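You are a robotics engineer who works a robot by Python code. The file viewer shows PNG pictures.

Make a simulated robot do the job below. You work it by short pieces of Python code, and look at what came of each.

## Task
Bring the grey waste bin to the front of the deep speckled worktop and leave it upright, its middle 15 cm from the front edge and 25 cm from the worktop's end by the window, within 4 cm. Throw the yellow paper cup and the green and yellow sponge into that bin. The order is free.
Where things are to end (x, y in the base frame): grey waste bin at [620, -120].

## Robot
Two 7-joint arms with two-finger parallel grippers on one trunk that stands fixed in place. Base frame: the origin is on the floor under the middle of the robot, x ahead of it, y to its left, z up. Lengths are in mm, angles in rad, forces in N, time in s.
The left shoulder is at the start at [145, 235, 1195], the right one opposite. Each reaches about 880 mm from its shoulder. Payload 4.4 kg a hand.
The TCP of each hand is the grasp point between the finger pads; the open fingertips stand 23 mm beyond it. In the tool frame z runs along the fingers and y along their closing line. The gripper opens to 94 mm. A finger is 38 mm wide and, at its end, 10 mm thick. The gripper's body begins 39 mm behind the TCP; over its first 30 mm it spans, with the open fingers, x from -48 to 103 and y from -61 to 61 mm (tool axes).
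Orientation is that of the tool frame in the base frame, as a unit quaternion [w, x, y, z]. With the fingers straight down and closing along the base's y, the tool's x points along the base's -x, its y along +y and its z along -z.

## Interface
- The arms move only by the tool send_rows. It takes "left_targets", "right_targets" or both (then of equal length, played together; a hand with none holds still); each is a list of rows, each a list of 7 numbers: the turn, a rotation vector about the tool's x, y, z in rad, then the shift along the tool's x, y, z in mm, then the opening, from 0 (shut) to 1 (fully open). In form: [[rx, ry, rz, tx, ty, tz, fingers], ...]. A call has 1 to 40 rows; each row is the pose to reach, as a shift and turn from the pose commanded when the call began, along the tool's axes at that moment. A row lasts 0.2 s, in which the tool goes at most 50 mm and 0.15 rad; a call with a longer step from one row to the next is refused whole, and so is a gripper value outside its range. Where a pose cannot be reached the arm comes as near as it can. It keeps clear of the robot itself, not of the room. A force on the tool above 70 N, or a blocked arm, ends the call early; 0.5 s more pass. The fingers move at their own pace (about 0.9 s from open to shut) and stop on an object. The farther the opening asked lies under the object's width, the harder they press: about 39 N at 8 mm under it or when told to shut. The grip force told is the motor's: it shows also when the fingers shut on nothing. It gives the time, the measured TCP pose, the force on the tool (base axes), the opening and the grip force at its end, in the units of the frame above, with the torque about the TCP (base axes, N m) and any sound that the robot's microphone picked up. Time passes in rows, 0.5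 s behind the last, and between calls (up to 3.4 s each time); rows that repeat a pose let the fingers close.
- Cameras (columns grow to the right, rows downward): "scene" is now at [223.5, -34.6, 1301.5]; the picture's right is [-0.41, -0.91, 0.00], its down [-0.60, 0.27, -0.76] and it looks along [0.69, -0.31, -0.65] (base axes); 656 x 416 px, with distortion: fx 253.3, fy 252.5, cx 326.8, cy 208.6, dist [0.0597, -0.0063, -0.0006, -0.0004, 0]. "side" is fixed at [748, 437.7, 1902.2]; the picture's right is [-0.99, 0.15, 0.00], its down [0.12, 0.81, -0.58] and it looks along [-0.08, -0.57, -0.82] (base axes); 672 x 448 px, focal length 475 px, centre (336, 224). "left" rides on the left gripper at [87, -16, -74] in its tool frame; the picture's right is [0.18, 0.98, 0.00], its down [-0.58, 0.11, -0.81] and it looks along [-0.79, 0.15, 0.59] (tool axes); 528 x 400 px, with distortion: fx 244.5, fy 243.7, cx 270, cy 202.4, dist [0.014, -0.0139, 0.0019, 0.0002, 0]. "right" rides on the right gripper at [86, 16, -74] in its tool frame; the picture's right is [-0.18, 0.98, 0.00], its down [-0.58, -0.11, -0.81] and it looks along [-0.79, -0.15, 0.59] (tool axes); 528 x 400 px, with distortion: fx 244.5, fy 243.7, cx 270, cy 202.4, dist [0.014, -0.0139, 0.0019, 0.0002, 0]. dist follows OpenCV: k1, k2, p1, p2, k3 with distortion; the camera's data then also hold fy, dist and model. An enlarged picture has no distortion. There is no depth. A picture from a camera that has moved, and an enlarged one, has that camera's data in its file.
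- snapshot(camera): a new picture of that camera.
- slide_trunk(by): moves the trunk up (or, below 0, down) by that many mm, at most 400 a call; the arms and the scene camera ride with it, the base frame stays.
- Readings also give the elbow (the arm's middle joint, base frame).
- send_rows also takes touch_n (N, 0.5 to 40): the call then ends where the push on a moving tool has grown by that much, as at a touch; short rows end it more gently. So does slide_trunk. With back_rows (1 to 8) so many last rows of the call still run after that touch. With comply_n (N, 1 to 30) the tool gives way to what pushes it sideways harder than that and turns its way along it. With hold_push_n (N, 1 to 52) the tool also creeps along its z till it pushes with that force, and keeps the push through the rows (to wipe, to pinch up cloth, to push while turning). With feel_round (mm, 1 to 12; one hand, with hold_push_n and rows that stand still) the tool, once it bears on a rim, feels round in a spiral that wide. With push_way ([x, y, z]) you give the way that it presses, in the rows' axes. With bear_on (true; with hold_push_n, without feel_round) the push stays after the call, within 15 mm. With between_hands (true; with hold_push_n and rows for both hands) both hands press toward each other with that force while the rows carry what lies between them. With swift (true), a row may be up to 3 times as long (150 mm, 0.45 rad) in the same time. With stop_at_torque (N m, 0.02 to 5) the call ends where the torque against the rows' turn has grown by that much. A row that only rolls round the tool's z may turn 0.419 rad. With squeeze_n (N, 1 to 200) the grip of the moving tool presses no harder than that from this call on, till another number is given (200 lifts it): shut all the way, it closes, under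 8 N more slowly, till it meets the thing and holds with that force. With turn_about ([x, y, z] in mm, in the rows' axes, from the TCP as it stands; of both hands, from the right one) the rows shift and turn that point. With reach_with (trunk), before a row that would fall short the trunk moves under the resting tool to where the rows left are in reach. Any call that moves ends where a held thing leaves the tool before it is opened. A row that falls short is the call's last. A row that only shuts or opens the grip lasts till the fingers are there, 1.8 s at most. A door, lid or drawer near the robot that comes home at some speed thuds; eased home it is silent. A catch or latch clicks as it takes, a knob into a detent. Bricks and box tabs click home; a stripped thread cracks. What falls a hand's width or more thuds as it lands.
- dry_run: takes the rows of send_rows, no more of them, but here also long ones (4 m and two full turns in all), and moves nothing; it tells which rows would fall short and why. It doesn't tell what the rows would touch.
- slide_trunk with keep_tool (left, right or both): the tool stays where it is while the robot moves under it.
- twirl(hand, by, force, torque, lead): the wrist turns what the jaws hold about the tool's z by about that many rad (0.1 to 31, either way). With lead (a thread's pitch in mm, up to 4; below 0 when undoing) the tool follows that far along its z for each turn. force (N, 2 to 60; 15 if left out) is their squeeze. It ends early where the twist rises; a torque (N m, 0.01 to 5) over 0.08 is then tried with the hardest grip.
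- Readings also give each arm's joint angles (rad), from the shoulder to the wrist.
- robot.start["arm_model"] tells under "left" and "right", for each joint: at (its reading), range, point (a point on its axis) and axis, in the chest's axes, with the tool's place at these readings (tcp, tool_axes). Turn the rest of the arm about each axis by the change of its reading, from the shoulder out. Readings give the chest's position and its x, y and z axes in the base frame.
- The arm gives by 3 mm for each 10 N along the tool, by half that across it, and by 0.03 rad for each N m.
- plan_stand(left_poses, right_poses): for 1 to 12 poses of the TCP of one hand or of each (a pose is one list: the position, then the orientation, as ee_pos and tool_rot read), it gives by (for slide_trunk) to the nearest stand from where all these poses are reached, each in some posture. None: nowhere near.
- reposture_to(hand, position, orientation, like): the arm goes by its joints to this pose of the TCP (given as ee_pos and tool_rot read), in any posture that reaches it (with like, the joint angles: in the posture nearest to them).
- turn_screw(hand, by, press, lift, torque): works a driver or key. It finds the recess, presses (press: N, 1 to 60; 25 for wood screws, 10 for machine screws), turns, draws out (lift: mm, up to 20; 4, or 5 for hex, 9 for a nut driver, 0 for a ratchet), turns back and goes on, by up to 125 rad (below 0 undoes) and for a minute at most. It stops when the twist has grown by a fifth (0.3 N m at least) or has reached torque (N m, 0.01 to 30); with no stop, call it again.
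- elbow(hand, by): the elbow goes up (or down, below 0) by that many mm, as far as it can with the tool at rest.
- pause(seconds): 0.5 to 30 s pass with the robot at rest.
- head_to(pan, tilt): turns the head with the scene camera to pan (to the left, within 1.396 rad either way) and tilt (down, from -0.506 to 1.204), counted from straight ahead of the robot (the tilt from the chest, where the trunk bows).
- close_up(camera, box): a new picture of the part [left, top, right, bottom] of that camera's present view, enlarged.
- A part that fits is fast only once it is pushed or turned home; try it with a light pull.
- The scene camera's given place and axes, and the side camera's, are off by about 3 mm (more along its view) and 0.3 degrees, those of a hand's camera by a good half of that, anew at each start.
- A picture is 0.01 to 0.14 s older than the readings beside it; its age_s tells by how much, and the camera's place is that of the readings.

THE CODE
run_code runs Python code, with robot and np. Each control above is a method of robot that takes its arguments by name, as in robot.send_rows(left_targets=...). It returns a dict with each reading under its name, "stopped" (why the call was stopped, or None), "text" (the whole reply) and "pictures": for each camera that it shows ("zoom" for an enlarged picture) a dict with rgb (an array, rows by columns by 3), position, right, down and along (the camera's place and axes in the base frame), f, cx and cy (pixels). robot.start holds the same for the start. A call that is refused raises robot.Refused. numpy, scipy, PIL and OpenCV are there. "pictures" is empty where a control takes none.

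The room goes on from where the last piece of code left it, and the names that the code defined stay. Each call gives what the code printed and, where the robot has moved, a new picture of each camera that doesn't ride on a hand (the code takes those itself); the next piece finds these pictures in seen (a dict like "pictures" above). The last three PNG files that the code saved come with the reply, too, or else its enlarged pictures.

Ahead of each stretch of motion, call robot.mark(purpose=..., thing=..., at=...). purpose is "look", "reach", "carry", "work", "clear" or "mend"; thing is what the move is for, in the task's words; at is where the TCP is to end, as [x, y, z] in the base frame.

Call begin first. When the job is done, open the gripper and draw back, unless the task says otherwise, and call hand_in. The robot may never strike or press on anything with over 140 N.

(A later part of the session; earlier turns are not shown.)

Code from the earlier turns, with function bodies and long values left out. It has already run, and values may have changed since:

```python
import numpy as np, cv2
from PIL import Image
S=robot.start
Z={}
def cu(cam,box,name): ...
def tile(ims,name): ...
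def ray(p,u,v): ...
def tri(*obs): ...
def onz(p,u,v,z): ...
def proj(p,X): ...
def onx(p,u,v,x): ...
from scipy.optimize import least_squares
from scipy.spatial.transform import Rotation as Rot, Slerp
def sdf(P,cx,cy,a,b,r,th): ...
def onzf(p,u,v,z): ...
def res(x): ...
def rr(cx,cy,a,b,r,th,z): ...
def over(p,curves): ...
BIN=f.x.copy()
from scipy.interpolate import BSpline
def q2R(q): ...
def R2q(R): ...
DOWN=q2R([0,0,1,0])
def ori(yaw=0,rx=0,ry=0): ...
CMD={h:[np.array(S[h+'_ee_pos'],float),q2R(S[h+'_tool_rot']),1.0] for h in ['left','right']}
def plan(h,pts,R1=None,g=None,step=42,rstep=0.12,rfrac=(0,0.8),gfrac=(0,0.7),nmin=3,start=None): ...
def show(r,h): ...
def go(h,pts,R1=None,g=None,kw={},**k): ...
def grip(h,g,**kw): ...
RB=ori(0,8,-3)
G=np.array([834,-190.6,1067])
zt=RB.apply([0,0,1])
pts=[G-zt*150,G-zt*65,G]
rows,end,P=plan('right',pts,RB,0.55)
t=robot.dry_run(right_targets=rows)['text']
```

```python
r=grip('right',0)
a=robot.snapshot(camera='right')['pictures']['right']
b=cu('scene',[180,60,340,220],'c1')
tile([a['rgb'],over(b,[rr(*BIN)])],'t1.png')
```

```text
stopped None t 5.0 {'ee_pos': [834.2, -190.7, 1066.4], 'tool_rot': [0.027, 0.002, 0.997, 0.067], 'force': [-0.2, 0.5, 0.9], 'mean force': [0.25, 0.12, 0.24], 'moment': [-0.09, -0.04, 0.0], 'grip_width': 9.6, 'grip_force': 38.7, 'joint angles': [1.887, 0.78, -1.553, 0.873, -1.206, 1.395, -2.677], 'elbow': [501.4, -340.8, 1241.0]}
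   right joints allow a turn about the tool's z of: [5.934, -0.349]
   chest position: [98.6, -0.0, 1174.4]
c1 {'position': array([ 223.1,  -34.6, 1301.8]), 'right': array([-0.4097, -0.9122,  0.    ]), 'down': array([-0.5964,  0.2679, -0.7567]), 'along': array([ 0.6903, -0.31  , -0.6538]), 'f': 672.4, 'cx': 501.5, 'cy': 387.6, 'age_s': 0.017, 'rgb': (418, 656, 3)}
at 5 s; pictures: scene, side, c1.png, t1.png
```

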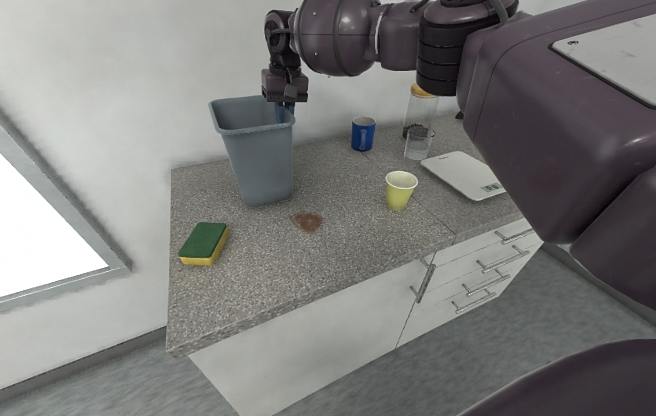

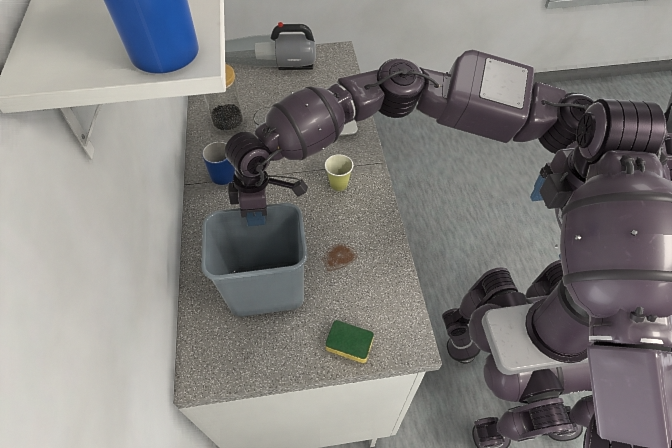

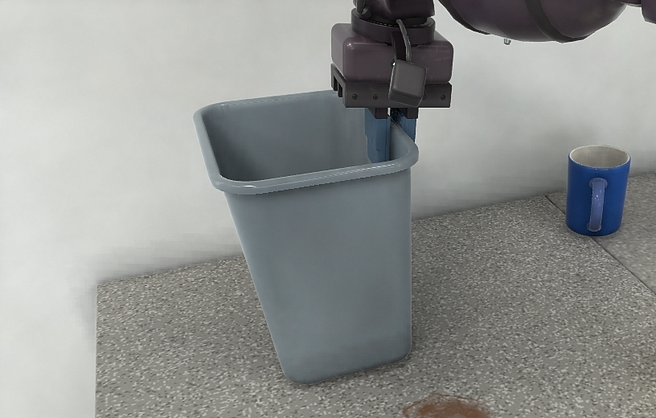

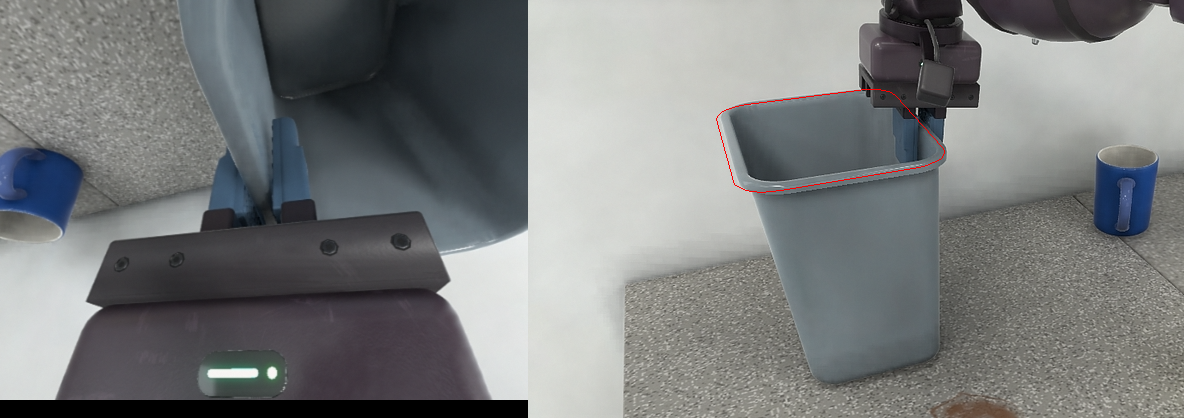

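```python
T=np.array([618,-197,1067.])
robot.mark(purpose='carry',thing='grey waste bin',at=T.tolist())
r=go('right',[G+[0,0,55],T+[60,0,55],T+[0,0,32]],step=28)
a=robot.snapshot(camera='right')['pictures']['right']
b=cu('scene',[170,90,400,290],'c1');c=cu('side',[270,170,440,330],'s1')
tile([b['rgb'],c['rgb']],'t1.png')
Image.fromarray(a['rgb']).save('t2.png')
```

```text
stopped stopped in row 11 (right hand): the held thing left the tool; the commanded pose is now the measured one t 7.3 {'ee_pos': [649.6, -198.1, 1108.6], 'tool_rot': [0.026, 0.002, 0.997, 0.071], 'force': [-0.1, -0.3, -0.1], 'moment': [0.0, -0.02, -0.03], 'grip_width': 0.1, 'grip_force': 30.3, 'joint angles': [1.981, 1.241, -1.56, 1.784, -1.239, 1.306, -2.218], 'elbow': [411.0, -476.6, 1302.4]}
   right joints allow a turn about the tool's z of: [5.585, -0.698]
   chest position: [98.4, -0.0, 1174.3]
   stopped in row 11 (right hand): the held thing left the tool; the commanded pose is now the measured one
c1 {'position': array([ 223.2,  -34.6, 1301.7]), 'right': array([-0.4098, -0.9122,  0.    ]), 'down': array([-0.5963,  0.2679, -0.7567]), 'along': array([ 0.6903, -0.3101, -0.6537]), 'f': 534.0, 'cx': 412.9, 'cy': 247.0, 'age_s': 0.035, 'rgb': (418, 656, 3)}
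s1 {'position': array([ 748. ,  437.7, 1902.2]), 'right': array([-0.9894,  0.1454,  0.    ]), 'down': array([ 0.1189,  0.8092, -0.5754]), 'along': array([-0.0837, -0.5693, -0.8179]), 'f': 1330.6, 'cx': 282.8, 'cy': 151.2, 'age_s': 0.041, 'rgb': (448, 672, 3)}
at 7 s; pictures: scene, side, s1.png, t1.png, t2.png
```

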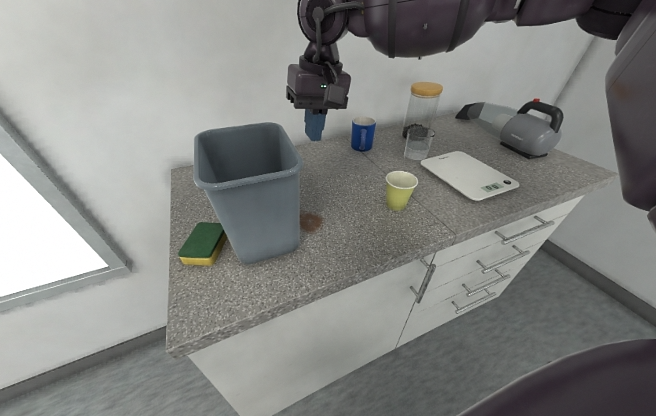

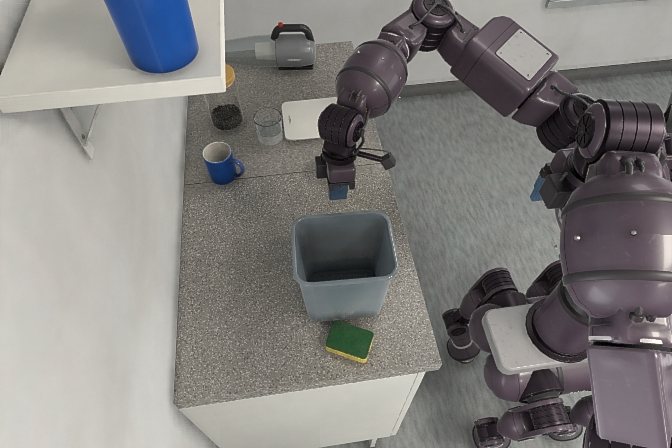

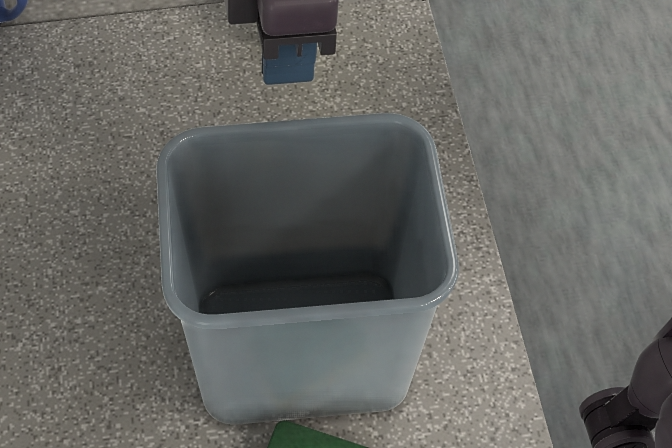

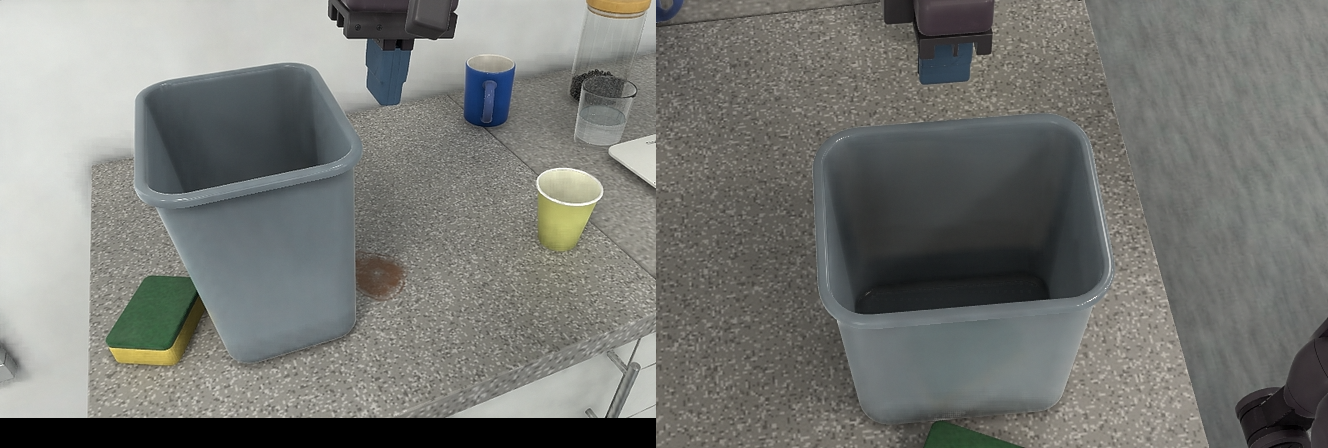

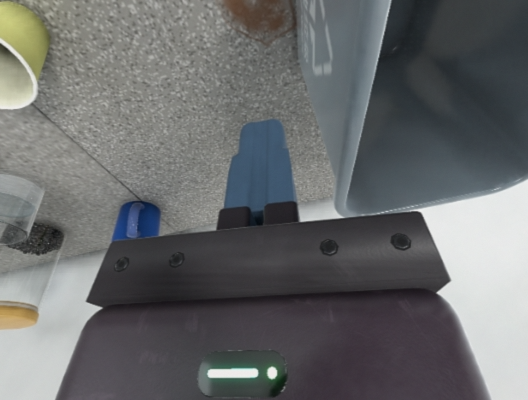

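```python
print(r['text'])
b=cu('scene',[170,105,330,275],'c1');c=cu('side',[280,200,410,370],'s1')
a=robot.snapshot(camera='right')['pictures']['right'];l=robot.snapshot(camera='left')['pictures']['left']
Image.fromarray(b['rgb']).save('c1.png');Image.fromarray(c['rgb']).save('s1.png')
tile([a['rgb'],l['rgb']],'t1.png')
```

```text
time: 7.3
left_ee_pos: [375.1, 99.1, 1356.6]
left_tool_rot: [0.0, 0.0, 1.0, -0.001]
left_force: [0.0, -0.6, -0.7]
left_moment: [-0.02, 0.0, 0.01]
left_grip_width: 93.8
left_grip_force: 0.1
left_joint angles: [2.171, 1.042, -0.766, 2.077, -0.756, 1.948, -1.328]
left_elbow: [426.7, 409.3, 1370.7]
right_ee_pos: [649.6, -198.1, 1108.6]
right_tool_rot: [0.026, 0.002, 0.997, 0.071]
right_force: [-0.1, -0.3, -0.1]
right_moment: [0.0, -0.02, -0.03]
right_grip_width: 0.1
right_grip_force: 30.3
right_joint angles: [1.981, 1.241, -1.56, 1.784, -1.239, 1.306, -2.218]
right_elbow: [411.0, -476.6, 1302.4]
right joints allow a turn about the tool's z of: [5.585, -0.698]
trunk travel left (down, up): [-182.0, 207.0]
chest position: [98.4, -0.0, 1174.3]
chest axes: [[0.9634, 0.0, -0.268], [0.0, 1.0, 0.0], [0.268, 0.0, 0.9634]]
head pan, tilt: [-0.422, 0.712]
stopped in row 11 (right hand): the held thing left the tool; the commanded pose is now the measured one
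c1 {'position': array([ 223.5,  -34.7, 1301.6]), 'right': array([-0.4098, -0.9122,  0.    ]), 'down': array([-0.5965,  0.2679, -0.7566]), 'along': array([ 0.6901, -0.31  , -0.6539]), 'f': 625.8, 'cx': 513.4, 'cy': 254.0, 'age_s': 0.018, 'rgb': (418, 656, 3)}
s1 {'position': array([ 748. ,  437.7, 1902.2]), 'right': array([-0.9894,  0.1454,  0.    ]), 'down': array([ 0.1189,  0.8092, -0.5754]), 'along': array([-0.0837, -0.5693, -0.8179]), 'f': 1252.3, 'cx': 312.3, 'cy': 63.2, 'age_s': 0.041, 'rgb': (448, 672, 3)}
at 7 s; pictures: c1.png, s1.png, t1.png
```

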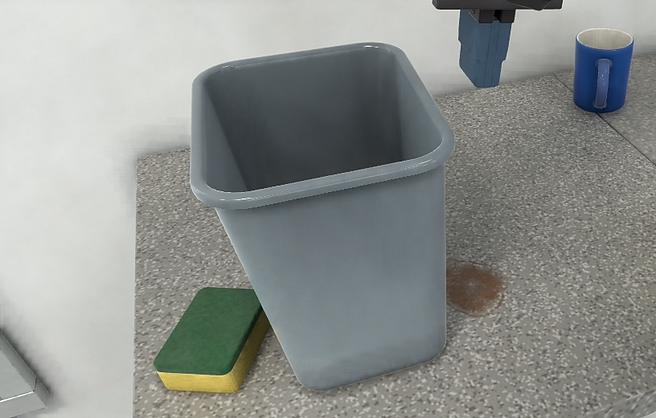

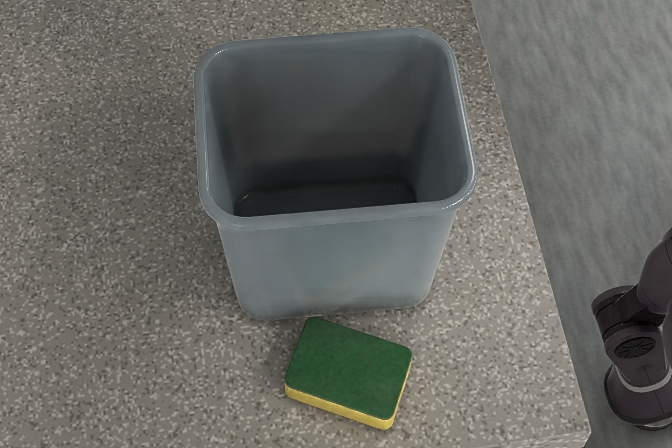

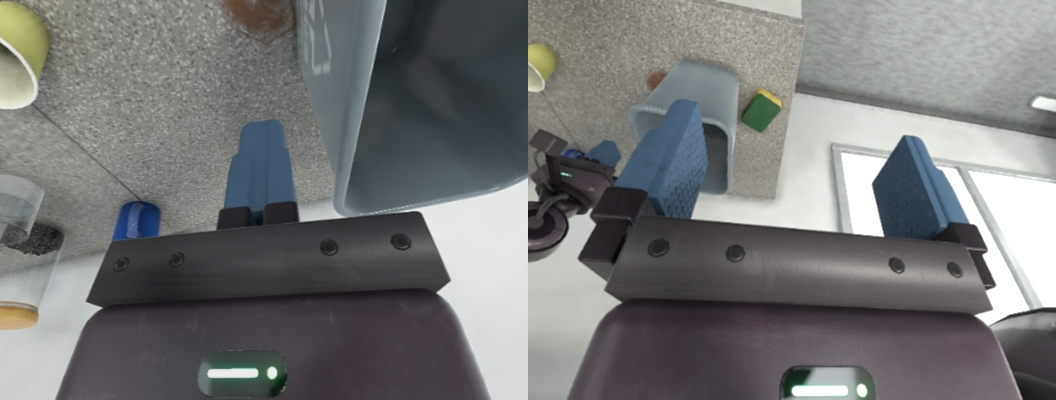

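```python
def fitbin(obs,x0):
    def res(x):
        P=np.array([onzf(p,*u,x[3]) for p,us in obs for u in us])
        return sdf(P,x[0],x[1],BIN[2],BIN[3],BIN[4],x[2])
    f=least_squares(res,x0);print(f.x.round(3),f.fun.round(1))
    return np.array([f.x[0],f.x[1],BIN[2],BIN[3],BIN[4],f.x[2],f.x[3]])
so=[(240,40),(330,33),(415,28),(450,42),(465,100),(476,170),(198,190),(196,130),(195,75),(205,52)]
co=[(191,100),(190,170),(225,62),(300,51),(370,42),(405,53),(430,92),(452,130)]
B2=fitbin([(Z['s1'],so),(Z['c1'],co)],[640,-90,0,1085])
tile([over(Z['s1'],[rr(*B2)]),over(Z['c1'],[rr(*B2)]),over(l,[rr(*B2)])],'t1.png')
print(np.hypot(B2[0]-620,B2[1]+120))
print('sponge',[onz(Z['s1'],*u,903) for u in [(308,314),(414,349),(391,421),(283,384)]])
```

```text
[ 6.572670e+02 -7.281700e+01 -6.300000e-02  1.086625e+03] [ 0.5  1.5  0.8  0.6  0.3 -1.1  0.4  0.3 -0.4 -0.2  0.5 -0.2 -0.1  0.4
 -0.7 -1.6 -0.3 -0.8]
60.125875860141065
sponge [array([687.5,   1.1, 903. ]), array([603.9,  45.3, 903. ]), array([634.2, 103.1, 903. ]), array([716.9,  59.5, 903. ])]
at 7 s; pictures: t1.png
```

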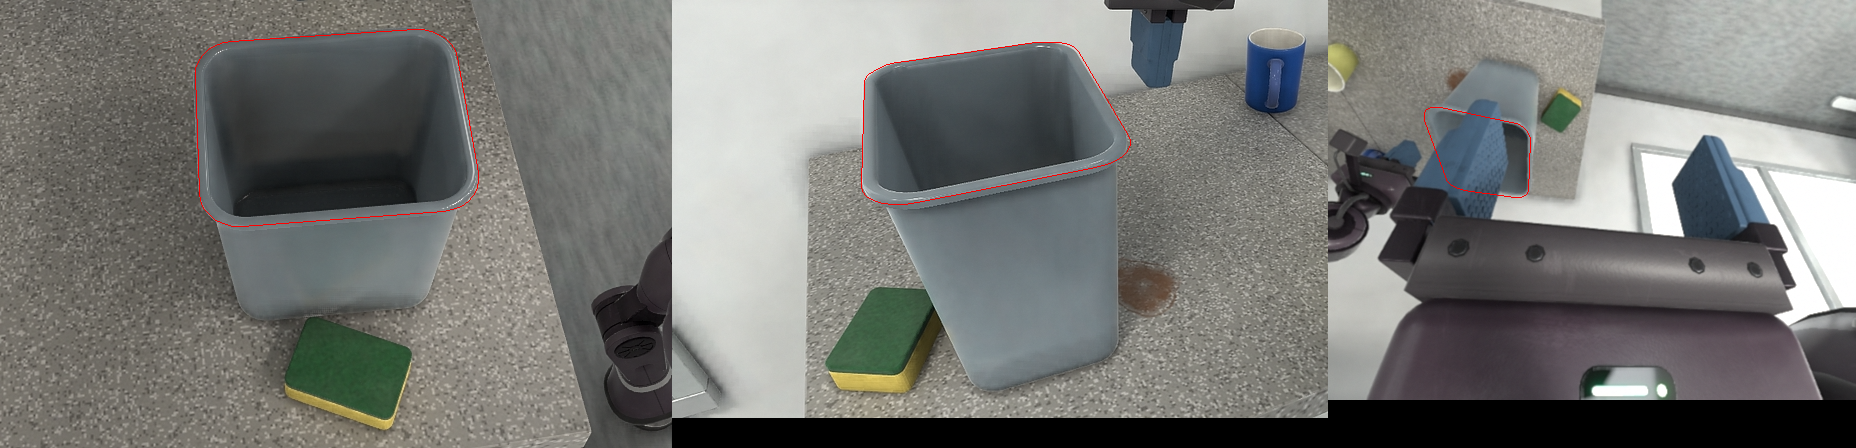

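```python
RB2=ori(-3.6,3,-3);G2=np.array([652.5,-150.5,1068.])
robot.mark(purpose='mend',thing='grey waste bin',at=G2.tolist())
pts=[[650,-196,1140],[651,-154,1145],[652,-152.5,1105],G2]
rows,end,P=plan('right',pts,RB2,0.5,step=16,gfrac=(0,0.2),rfrac=(0,0.6));print(np.c_[P.round(),np.array(rows)[:,6].round(2)].tolist())
r=go('right',pts,RB2,0.5,step=16,gfrac=(0,0.2),rfrac=(0,0.6))
a=robot.snapshot(camera='right')['pictures']['right']
b=cu('scene',[170,105,330,275],'c1')
tile([a['rgb'],over(b,[rr(*B2)])],'t1.png')
```

```text
[[650.0, -198.0, 1111.0, 0.04], [650.0, -197.0, 1118.0, 0.17], [650.0, -194.0, 1128.0, 0.37], [650.0, -184.0, 1140.0, 0.5], [651.0, -168.0, 1143.0, 0.5], [651.0, -156.0, 1135.0, 0.5], [652.0, -153.0, 1120.0, 0.5], [652.0, -152.0, 1104.0, 0.5], [652.0, -152.0, 1088.0, 0.5], [652.0, -151.0, 1077.0, 0.5], [652.0, -151.0, 1070.0, 0.5], [652.0, -150.0, 1068.0, 0.5]]
stopped None t 10.2 {'ee_pos': [653.3, -151.2, 1067.9], 'tool_rot': [0.027, 0.033, 0.999, 0.025], 'force': [-0.6, 0.0, 0.4], 'moment': [0.02, 0.02, -0.03], 'grip_width': 47.1, 'grip_force': 0.0, 'joint angles': [1.965, 1.094, -1.602, 1.77, -1.344, 1.295, -2.025], 'elbow': [447.6, -436.6, 1290.3]}
   right joints allow a turn about the tool's z of: [5.411, -0.873]
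   chest position: [99.1, -0.4, 1174.4]
c1 {'position': array([ 222.5,  -34.7, 1302.5]), 'right': array([-0.4097, -0.9122,  0.    ]), 'down': array([-0.5964,  0.2679, -0.7567]), 'along': array([ 0.6903, -0.31  , -0.6538]), 'f': 625.8, 'cx': 513.4, 'cy': 254.0, 'age_s': 0.023, 'rgb': (418, 656, 3)}
at 10 s; pictures: scene, side, c1.png, t1.png
```

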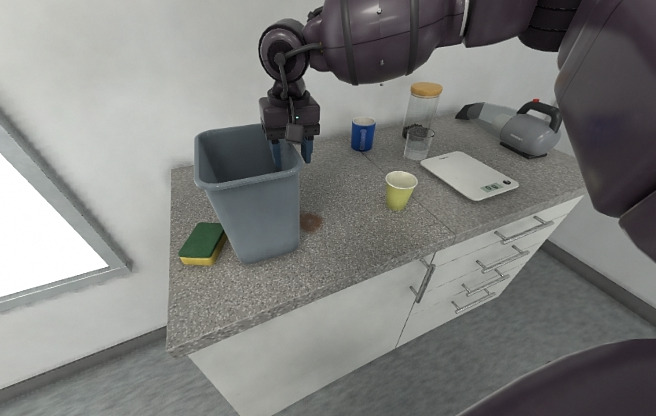

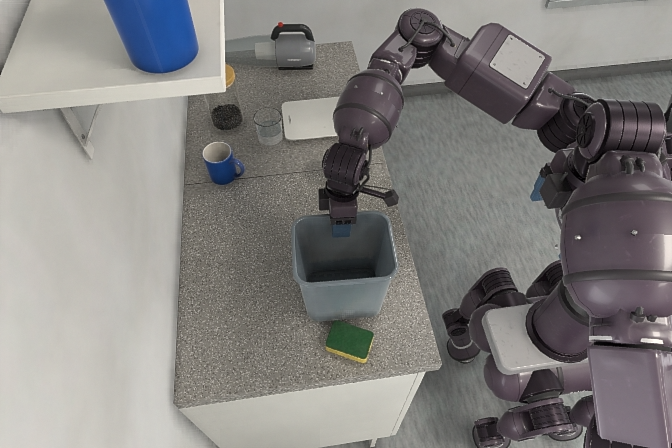

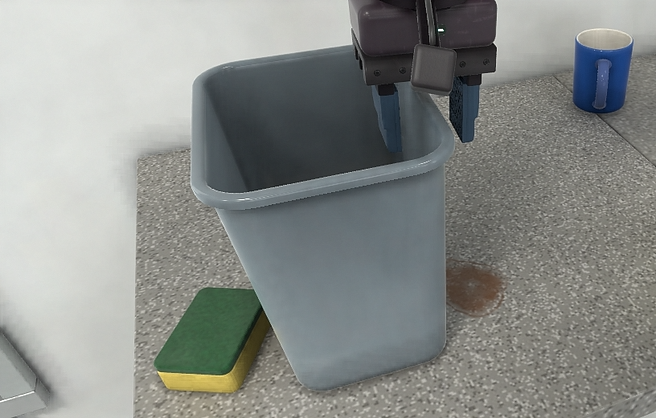

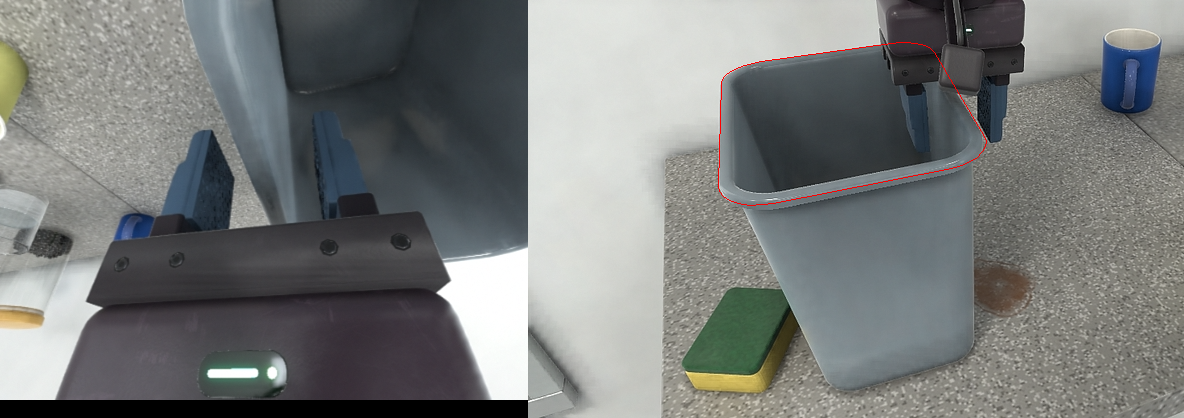

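```python
r=grip('right',0)
if 5<r['right_grip_width']<14:
    T=np.array([619.5,-197,1068.5])
    robot.mark(purpose='mend',thing='grey waste bin',at=T.tolist())
    r=go('right',[G2+[0,0,13],T+[0,0,13],T],ori(0,3,-3),step=11,rfrac=(0.15,0.85))
a=robot.snapshot(camera='right')['pictures']['right']
b=cu('scene',[190,115,350,285],'c1');c=cu('side',[290,175,420,345],'s1')
Bt=BIN.copy();Bt[:2]=620,-120;Bt[5]=0
tile([over(b,[rr(*Bt),rr(620,-120,85,65,22,0,875)]),over(c,[rr(*Bt),rr(620,-120,85,65,22,0,875)])],'t1.png')
```

```text
stopped None t 10.9 {'ee_pos': [653.3, -151.1, 1067.8], 'tool_rot': [0.027, 0.032, 0.999, 0.027], 'force': [0.5, 0.0, 0.9], 'mean force': [0.04, 0.03, 0.0], 'moment': [0.15, -0.04, -0.08], 'grip_width': 9.5, 'grip_force': 39.0, 'joint angles': [1.965, 1.094, -1.602, 1.77, -1.344, 1.292, -2.026], 'elbow': [445.2, -435.6, 1291.0]}
   right joints allow a turn about the tool's z of: [5.411, -0.873]
   chest position: [99.0, -0.4, 1174.4]
stopped None t 13.3 {'ee_pos': [619.2, -197.1, 1067.7], 'tool_rot': [0.027, 0.0, 0.999, 0.027], 'force': [-0.2, 0.2, -2.6], 'moment': [-0.15, 0.0, 0.02], 'grip_width': 9.4, 'grip_force': 38.7, 'joint angles': [1.955, 1.246, -1.609, 1.909, -1.347, 1.283, -2.108], 'elbow': [409.9, -480.4, 1295.6]}
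   right joints allow a turn about the tool's z of: [5.411, -0.873]
   chest position: [99.1, -0.4, 1174.4]
c1 {'position': array([ 222.6,  -34.6, 1302.5]), 'right': array([-0.4097, -0.9122,  0.    ]), 'down': array([-0.5964,  0.2679, -0.7567]), 'along': array([ 0.6902, -0.31  , -0.6538]), 'f': 625.2, 'cx': 465.3, 'cy': 229.7, 'age_s': 0.042, 'rgb': (418, 656, 3)}
s1 {'position': array([ 748. ,  437.7, 1902.2]), 'right': array([-0.9894,  0.1454,  0.    ]), 'down': array([ 0.1189,  0.8092, -0.5754]), 'along': array([-0.0837, -0.5693, -0.8179]), 'f': 1252.3, 'cx': 285.9, 'cy': 129.1, 'age_s': 0.098, 'rgb': (448, 672, 3)}
at 13 s; pictures: scene, side, c1.png, s1.png, t1.png
```

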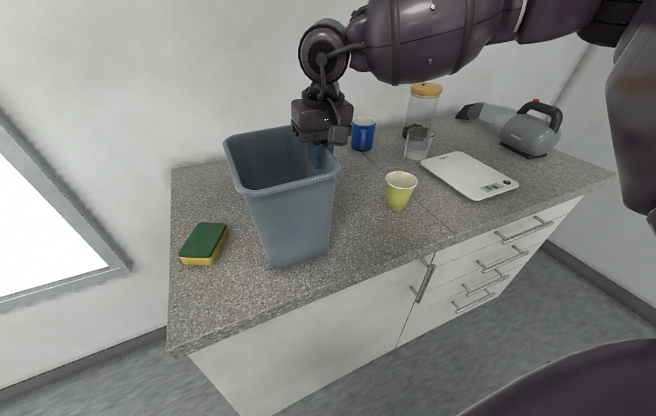

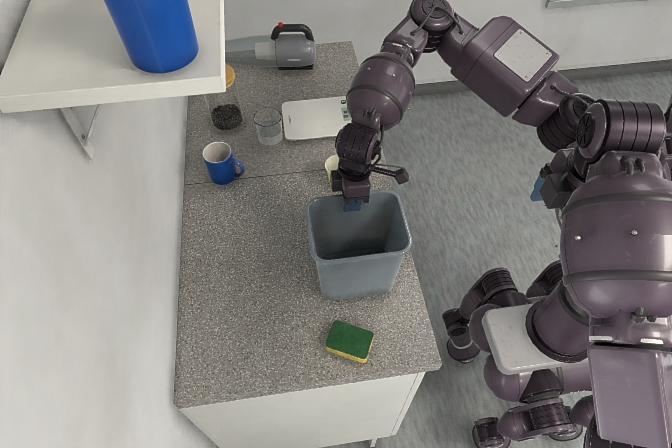

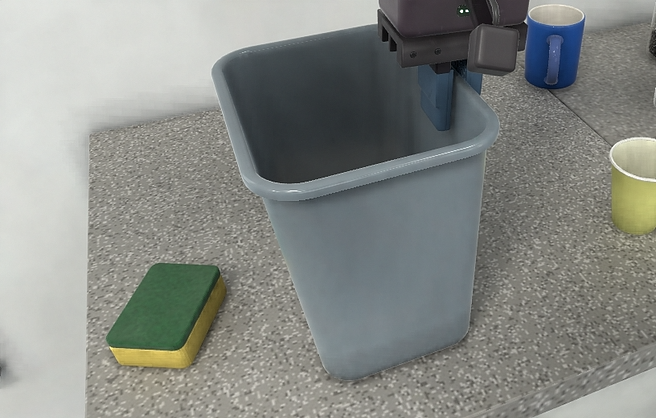

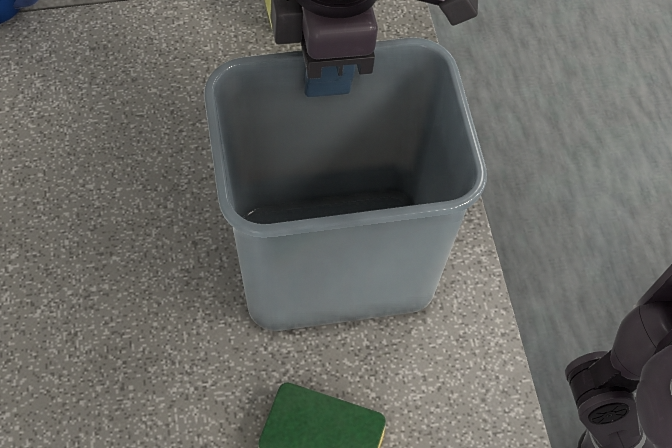

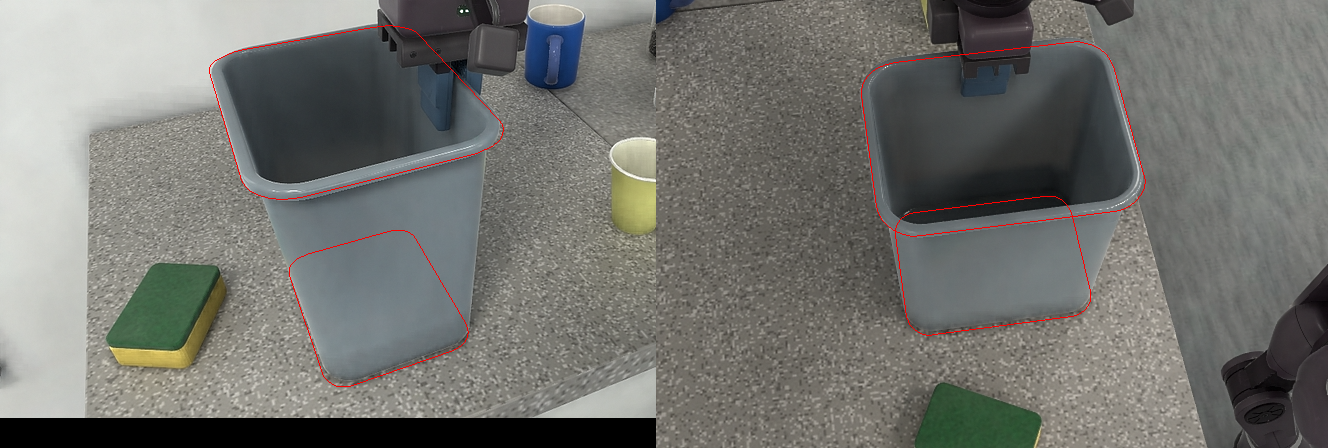

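```python
robot.mark(purpose='clear',thing='grey waste bin',at=[619.5,-197,1067])
r=robot.send_rows(right_targets=[[0,0,0,0,0,1.5,0],[0,0,0,0,0,1.5,0.5]]);show(r,'right')
CMD['right'][0]=CMD['right'][0]+CMD['right'][1].apply([0,0,1.5]);CMD['right'][2]=0.5
CUP=np.array([613.7,-409,944.])
if r['right_grip_width']>40:
    robot.mark(purpose='reach',thing='yellow paper cup',at=CUP.tolist())
    pts=[[619,-200,1160],[614,-409,1125],[613.7,-409,995]]
    k=dict(step=36,gfrac=(0.25,0.6),rfrac=(0.2,0.8))
    rows,end,P=plan('right',pts,DOWN,1.0,**k);print(P.round().tolist())
    pts=[[619,-199,1115],[618,-205,1150],[614,-409,1130],[613.7,-409,995]]
    rows,end,P=plan('right',pts,DOWN,1.0,**k);print(P.round().tolist())
    r=go('right',pts,DOWN,1.0,**k)
    a=robot.snapshot(camera='right')['pictures']['right']
    def circ(c,rad): t=np.linspace(0,2*np.pi,40);return np.c_[c[0]+rad*np.cos(t),c[1]+rad*np.sin(t),np.full(40,c[2])]
    Image.fromarray(over(a,[circ([613.7,-409,953],38)])).resize((1056,800)).save('t1.png')
```

```text
stopped None t 14.3 {'ee_pos': [619.8, -196.4, 1068.1], 'tool_rot': [0.027, 0.0, 0.999, 0.027], 'force': [0.3, -0.4, -0.5], 'moment': [-0.02, -0.01, 0.02], 'grip_width': 47.3, 'grip_force': 0.2, 'joint angles': [1.953, 1.243, -1.609, 1.908, -1.349, 1.281, -2.107], 'elbow': [412.5, -478.1, 1292.7]}
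   right joints allow a turn about the tool's z of: [5.411, -0.873]
   chest position: [99.0, -0.4, 1174.5]
[[620.0, -197.0, 1072.0], [619.0, -199.0, 1086.0], [619.0, -206.0, 1109.0], [618.0, -228.0, 1134.0], [618.0, -259.0, 1144.0], [617.0, -293.0, 1144.0], [616.0, -326.0, 1137.0], [615.0, -356.0, 1123.0], [615.0, -381.0, 1100.0], [614.0, -397.0, 1071.0], [614.0, -406.0, 1038.0], [614.0, -408.0, 1014.0], [614.0, -409.0, 1000.0], [614.0, -409.0, 995.0]]
[[620.0, -197.0, 1072.0], [619.0, -198.0, 1087.0], [619.0, -200.0, 1112.0], [618.0, -213.0, 1141.0], [617.0, -249.0, 1144.0], [616.0, -284.0, 1142.0], [616.0, -319.0, 1138.0], [615.0, -352.0, 1127.0], [615.0, -379.0, 1105.0], [614.0, -397.0, 1074.0], [614.0, -406.0, 1040.0], [614.0, -408.0, 1015.0], [614.0, -409.0, 1000.0], [614.0, -409.0, 995.0]]
stopped None t 17.5 {'ee_pos': [616.1, -409.1, 994.4], 'tool_rot': [-0.002, -0.001, 1.0, 0.002], 'force': [-0.3, -1.2, 0.6], 'moment': [0.0, -0.02, 0.0], 'grip_width': 93.1, 'grip_force': 0.1, 'joint angles': [1.754, 1.538, -1.691, 1.782, -1.382, 1.229, -2.58], 'elbow': [322.4, -558.2, 1268.2]}
   right joints allow a turn about the tool's z of: [5.585, -0.349]
   chest position: [99.0, -0.5, 1174.7]
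at 18 s; pictures: scene, side, t1.png
```

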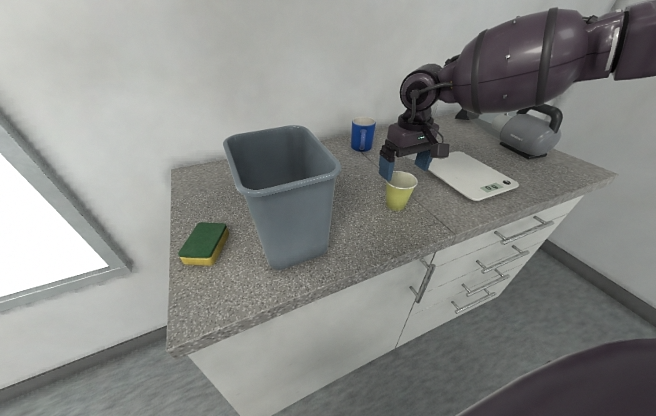

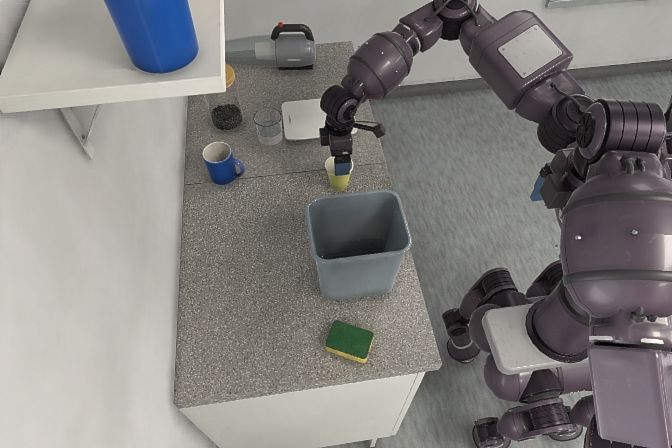

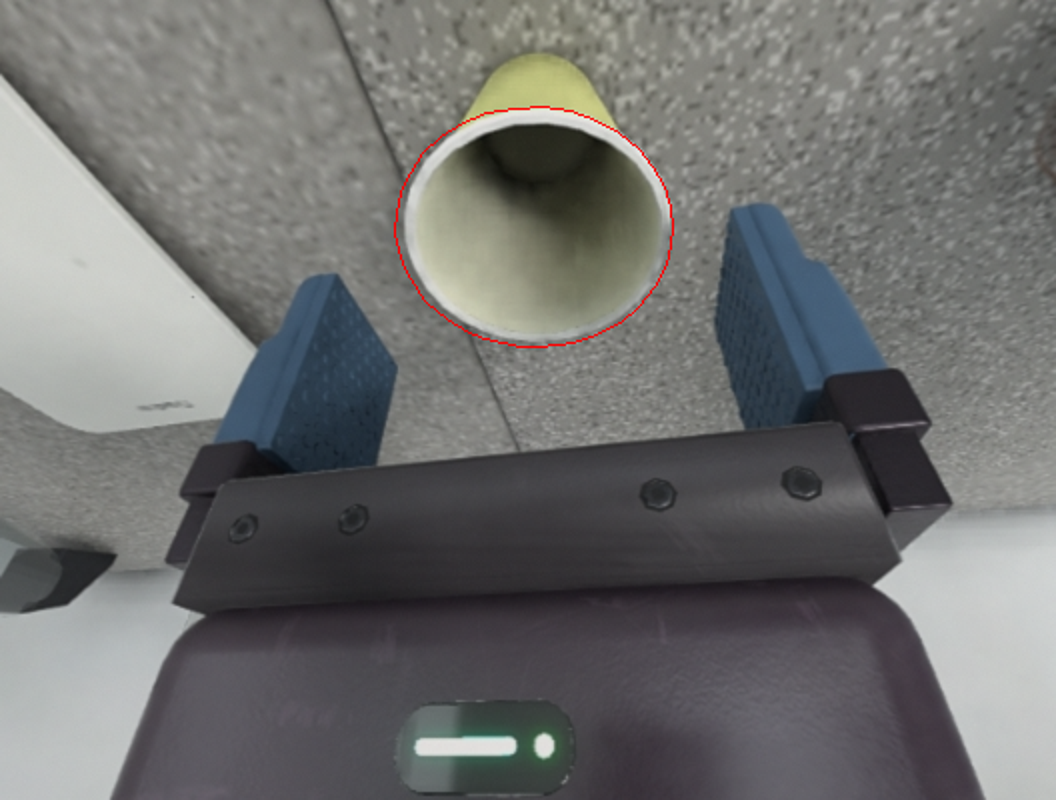

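```python
r=go('right',[[612,-408.5,942]],step=20)
r=grip('right',0,squeeze_n=6)
a=robot.snapshot(camera='right')['pictures']['right']
b=cu('scene',[350,140,460,230],'c1')
tile([a['rgb'],b['rgb']],'t1.png')
```

```text
stopped None t 18.7 {'ee_pos': [611.4, -409.7, 942.5], 'tool_rot': [-0.002, -0.001, 1.0, 0.002], 'force': [0.3, -0.6, -0.1], 'moment': [0.0, 0.01, 0.0], 'grip_width': 93.1, 'grip_force': 0.0, 'joint angles': [1.7, 1.499, -1.754, 1.775, -1.428, 1.114, -2.56], 'elbow': [333.5, -553.5, 1254.9]}
   right joints allow a turn about the tool's z of: [5.585, -0.349]
   chest position: [99.1, -0.5, 1174.1]
stopped None t 20.9 {'ee_pos': [611.6, -409.6, 942.2], 'tool_rot': [-0.002, -0.001, 1.0, 0.002], 'force': [0.3, -0.6, 0.6], 'mean force': [-0.02, -0.13, 0.14], 'moment': [-0.01, 0.0, -0.01], 'grip_width': 68.1, 'grip_force': 4.8, 'joint angles': [1.7, 1.499, -1.754, 1.775, -1.428, 1.114, -2.56], 'elbow': [333.5, -555.3, 1251.0]}
   right joints allow a turn about the tool's z of: [5.585, -0.349]
   chest position: [99.4, -0.4, 1174.1]
c1 {'position': array([ 222.9,  -34.6, 1302.1]), 'right': array([-0.4097, -0.9122,  0.    ]), 'down': array([-0.5964,  0.2679, -0.7567]), 'along': array([ 0.6903, -0.31  , -0.6538]), 'f': 1177.1, 'cx': -30.6, 'cy': 318.1, 'age_s': 0.021, 'rgb': (418, 656, 3)}
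at 21 s; pictures: scene, side, c1.png, t1.png
```

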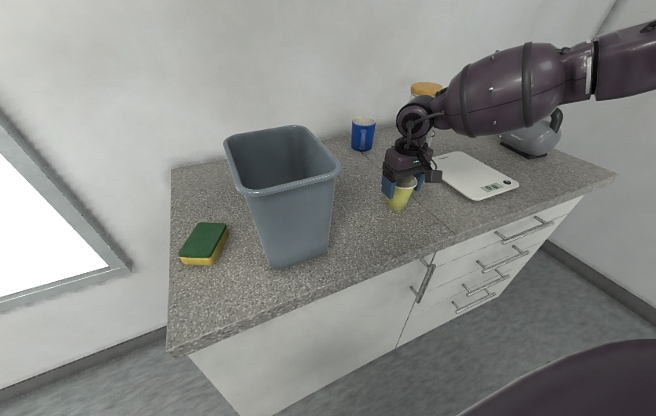

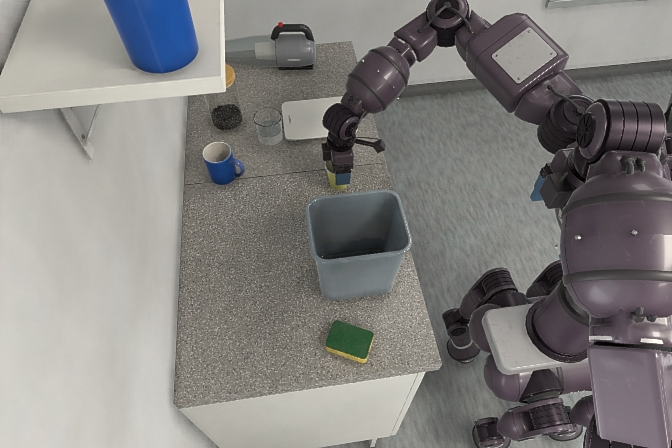

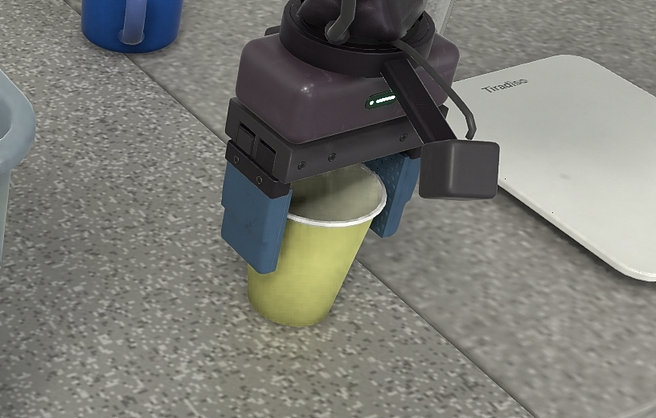

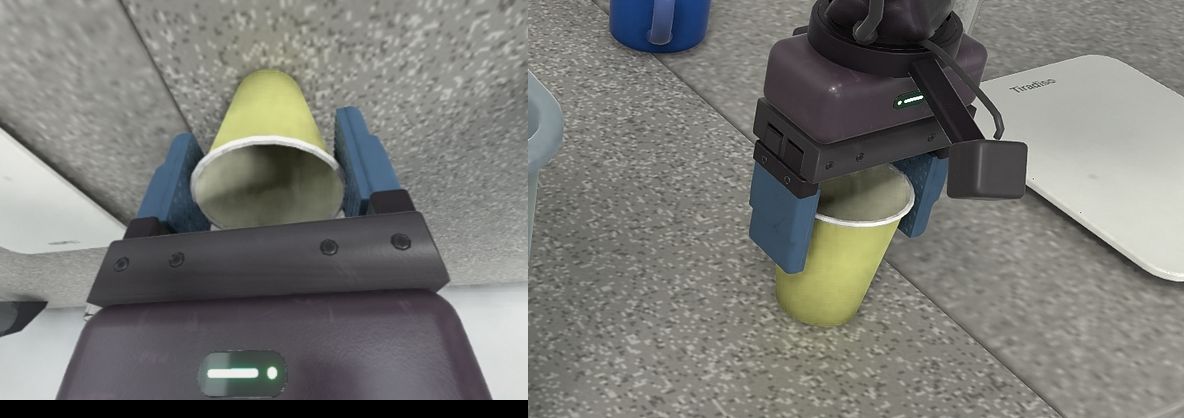

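```python
D=np.array([642,-120.5,1040.])
pts=[[612,-408.5,1010],[615,-370,1205],[642,-120.5,1215],[642,-120.5,1130],D]
rows,end,P=plan('right',pts,step=38);print(P.round().tolist())
t=robot.dry_run(right_targets=rows)['text'];print(t)
ok=all(p[2]>1182 for p in P if -255<p[1]<-150)
print(ok)
if ok and 'every row' in t:
    robot.mark(purpose='carry',thing='yellow paper cup',at=D.tolist())
    r=go('right',pts,step=38)
    a=robot.snapshot(camera='right')['pictures']['right']
    b=cu('scene',[190,100,350,270],'c1')
    tile([a['rgb'],over(b,[rr(*Bt)])],'t1.png')
```

```text
[[612.0, -408.0, 947.0], [612.0, -408.0, 963.0], [612.0, -407.0, 988.0], [612.0, -403.0, 1024.0], [613.0, -398.0, 1060.0], [613.0, -392.0, 1096.0], [614.0, -383.0, 1131.0], [616.0, -365.0, 1162.0], [619.0, -338.0, 1186.0], [622.0, -305.0, 1200.0], [626.0, -270.0, 1208.0], [630.0, -234.0, 1210.0], [634.0, -198.0, 1210.0], [637.0, -163.0, 1206.0], [641.0, -130.0, 1192.0], [642.0, -120.0, 1159.0], [642.0, -120.0, 1123.0], [642.0, -120.0, 1086.0], [642.0, -120.0, 1061.0], [642.0, -120.0, 1045.0], [642.0, -120.0, 1040.0]]
every row is in reach
True
stopped None t 25.4 {'ee_pos': [642.4, -120.4, 1039.0], 'tool_rot': [-0.001, -0.001, 1.0, 0.003], 'force': [-0.4, 0.0, 0.5], 'moment': [0.02, 0.0, 0.04], 'grip_width': 61.2, 'grip_force': 4.3, 'joint angles': [1.951, 0.995, -1.623, 1.751, -1.346, 1.316, -2.026], 'elbow': [467.9, -408.7, 1282.4]}
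   right joints allow a turn about the tool's z of: [5.411, -0.873]
   chest position: [99.0, -0.4, 1174.6]
c1 {'position': array([ 222.4,  -34.7, 1302.7]), 'right': array([-0.4097, -0.9122,  0.    ]), 'down': array([-0.5964,  0.2679, -0.7567]), 'along': array([ 0.6902, -0.31  , -0.6538]), 'f': 626.3, 'cx': 465.4, 'cy': 266.2, 'age_s': 0.046, 'rgb': (418, 656, 3)}
at 25 s; pictures: scene, side, c1.png, t1.png
```

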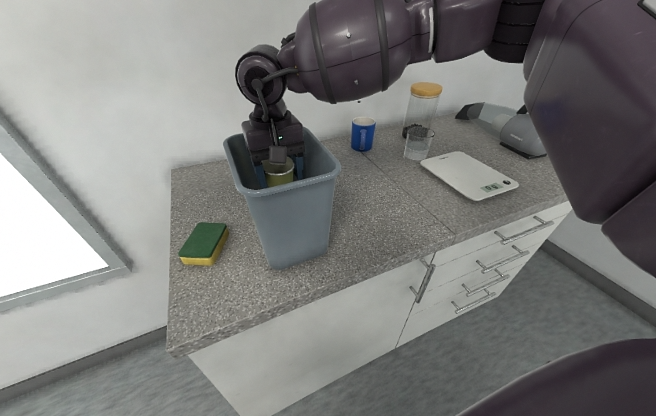

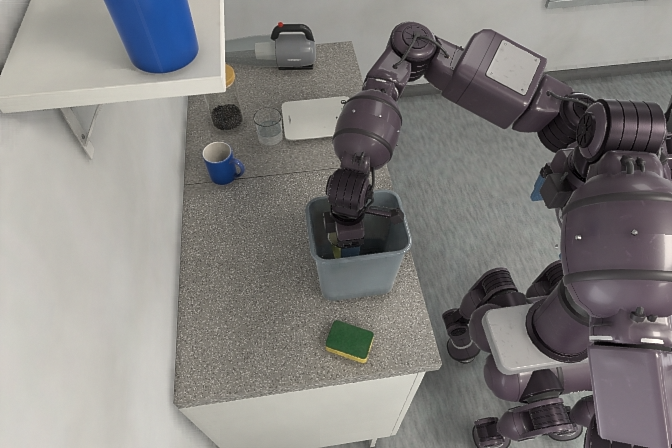

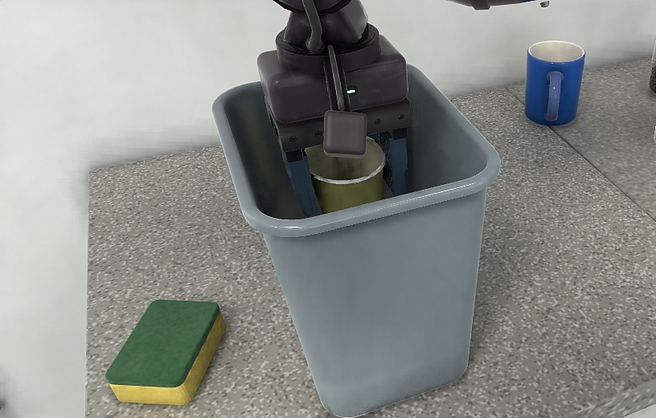

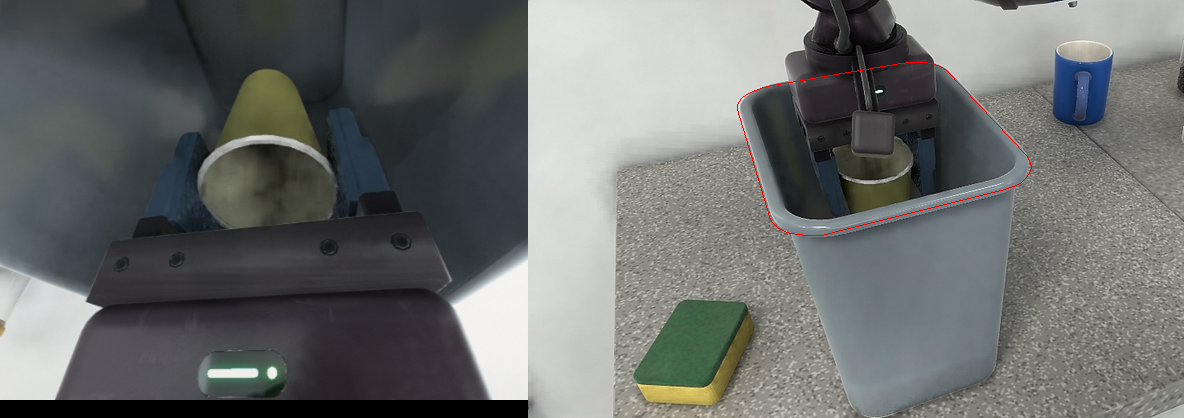

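```python
RP=[540,-390,1200]
robot.mark(purpose='clear',thing='yellow paper cup',at=RP)
r=grip('right',0.93)
a=robot.snapshot(camera='right')['pictures']['right']
if r['right_grip_width']>80:
    r=go('right',[[642,-120.5,1120],[638,-128,1185],RP],step=42)
b=cu('side',[290,175,420,305],'s1')
tile([a['rgb'],over(b,[rr(*Bt)])],'t1.png')
```

```text
stopped None t 26.2 {'ee_pos': [643.7, -119.7, 1039.8], 'tool_rot': [-0.001, -0.001, 1.0, 0.003], 'force': [0.1, -0.1, 0.4], 'mean force': [-0.07, -0.05, -0.08], 'moment': [-0.03, 0.0, -0.01], 'grip_width': 86.9, 'grip_force': 0.1, 'joint angles': [1.951, 0.997, -1.623, 1.751, -1.346, 1.316, -2.028], 'elbow': [465.2, -409.2, 1283.7]}
   right joints allow a turn about the tool's z of: [5.411, -0.873]
   chest position: [99.0, -0.4, 1174.6]
   heard: thud
stopped None t 29.5 {'ee_pos': [539.2, -390.1, 1201.6], 'tool_rot': [0.0, 0.0, 1.0, 0.001], 'force': [-0.3, 0.6, -0.5], 'moment': [0.05, 0.0, -0.02], 'grip_width': 86.9, 'grip_force': 0.1, 'joint angles': [2.089, 1.749, -1.518, 1.955, -1.182, 1.67, -2.491], 'elbow': [249.8, -576.6, 1315.9]}
   right joints allow a turn about the tool's z of: [5.411, -0.524]
   chest position: [99.7, 0.0, 1173.7]
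s1 {'position': array([ 748. ,  437.7, 1902.2]), 'right': array([-0.9894,  0.1454,  0.    ]), 'down': array([ 0.1189,  0.8092, -0.5754]), 'along': array([-0.0837, -0.5693, -0.8179]), 'f': 1637.7, 'cx': 270.5, 'cy': 168.9, 'age_s': 0.059, 'rgb': (448, 672, 3)}
at 29 s; pictures: scene, side, s1.png, t1.png
```

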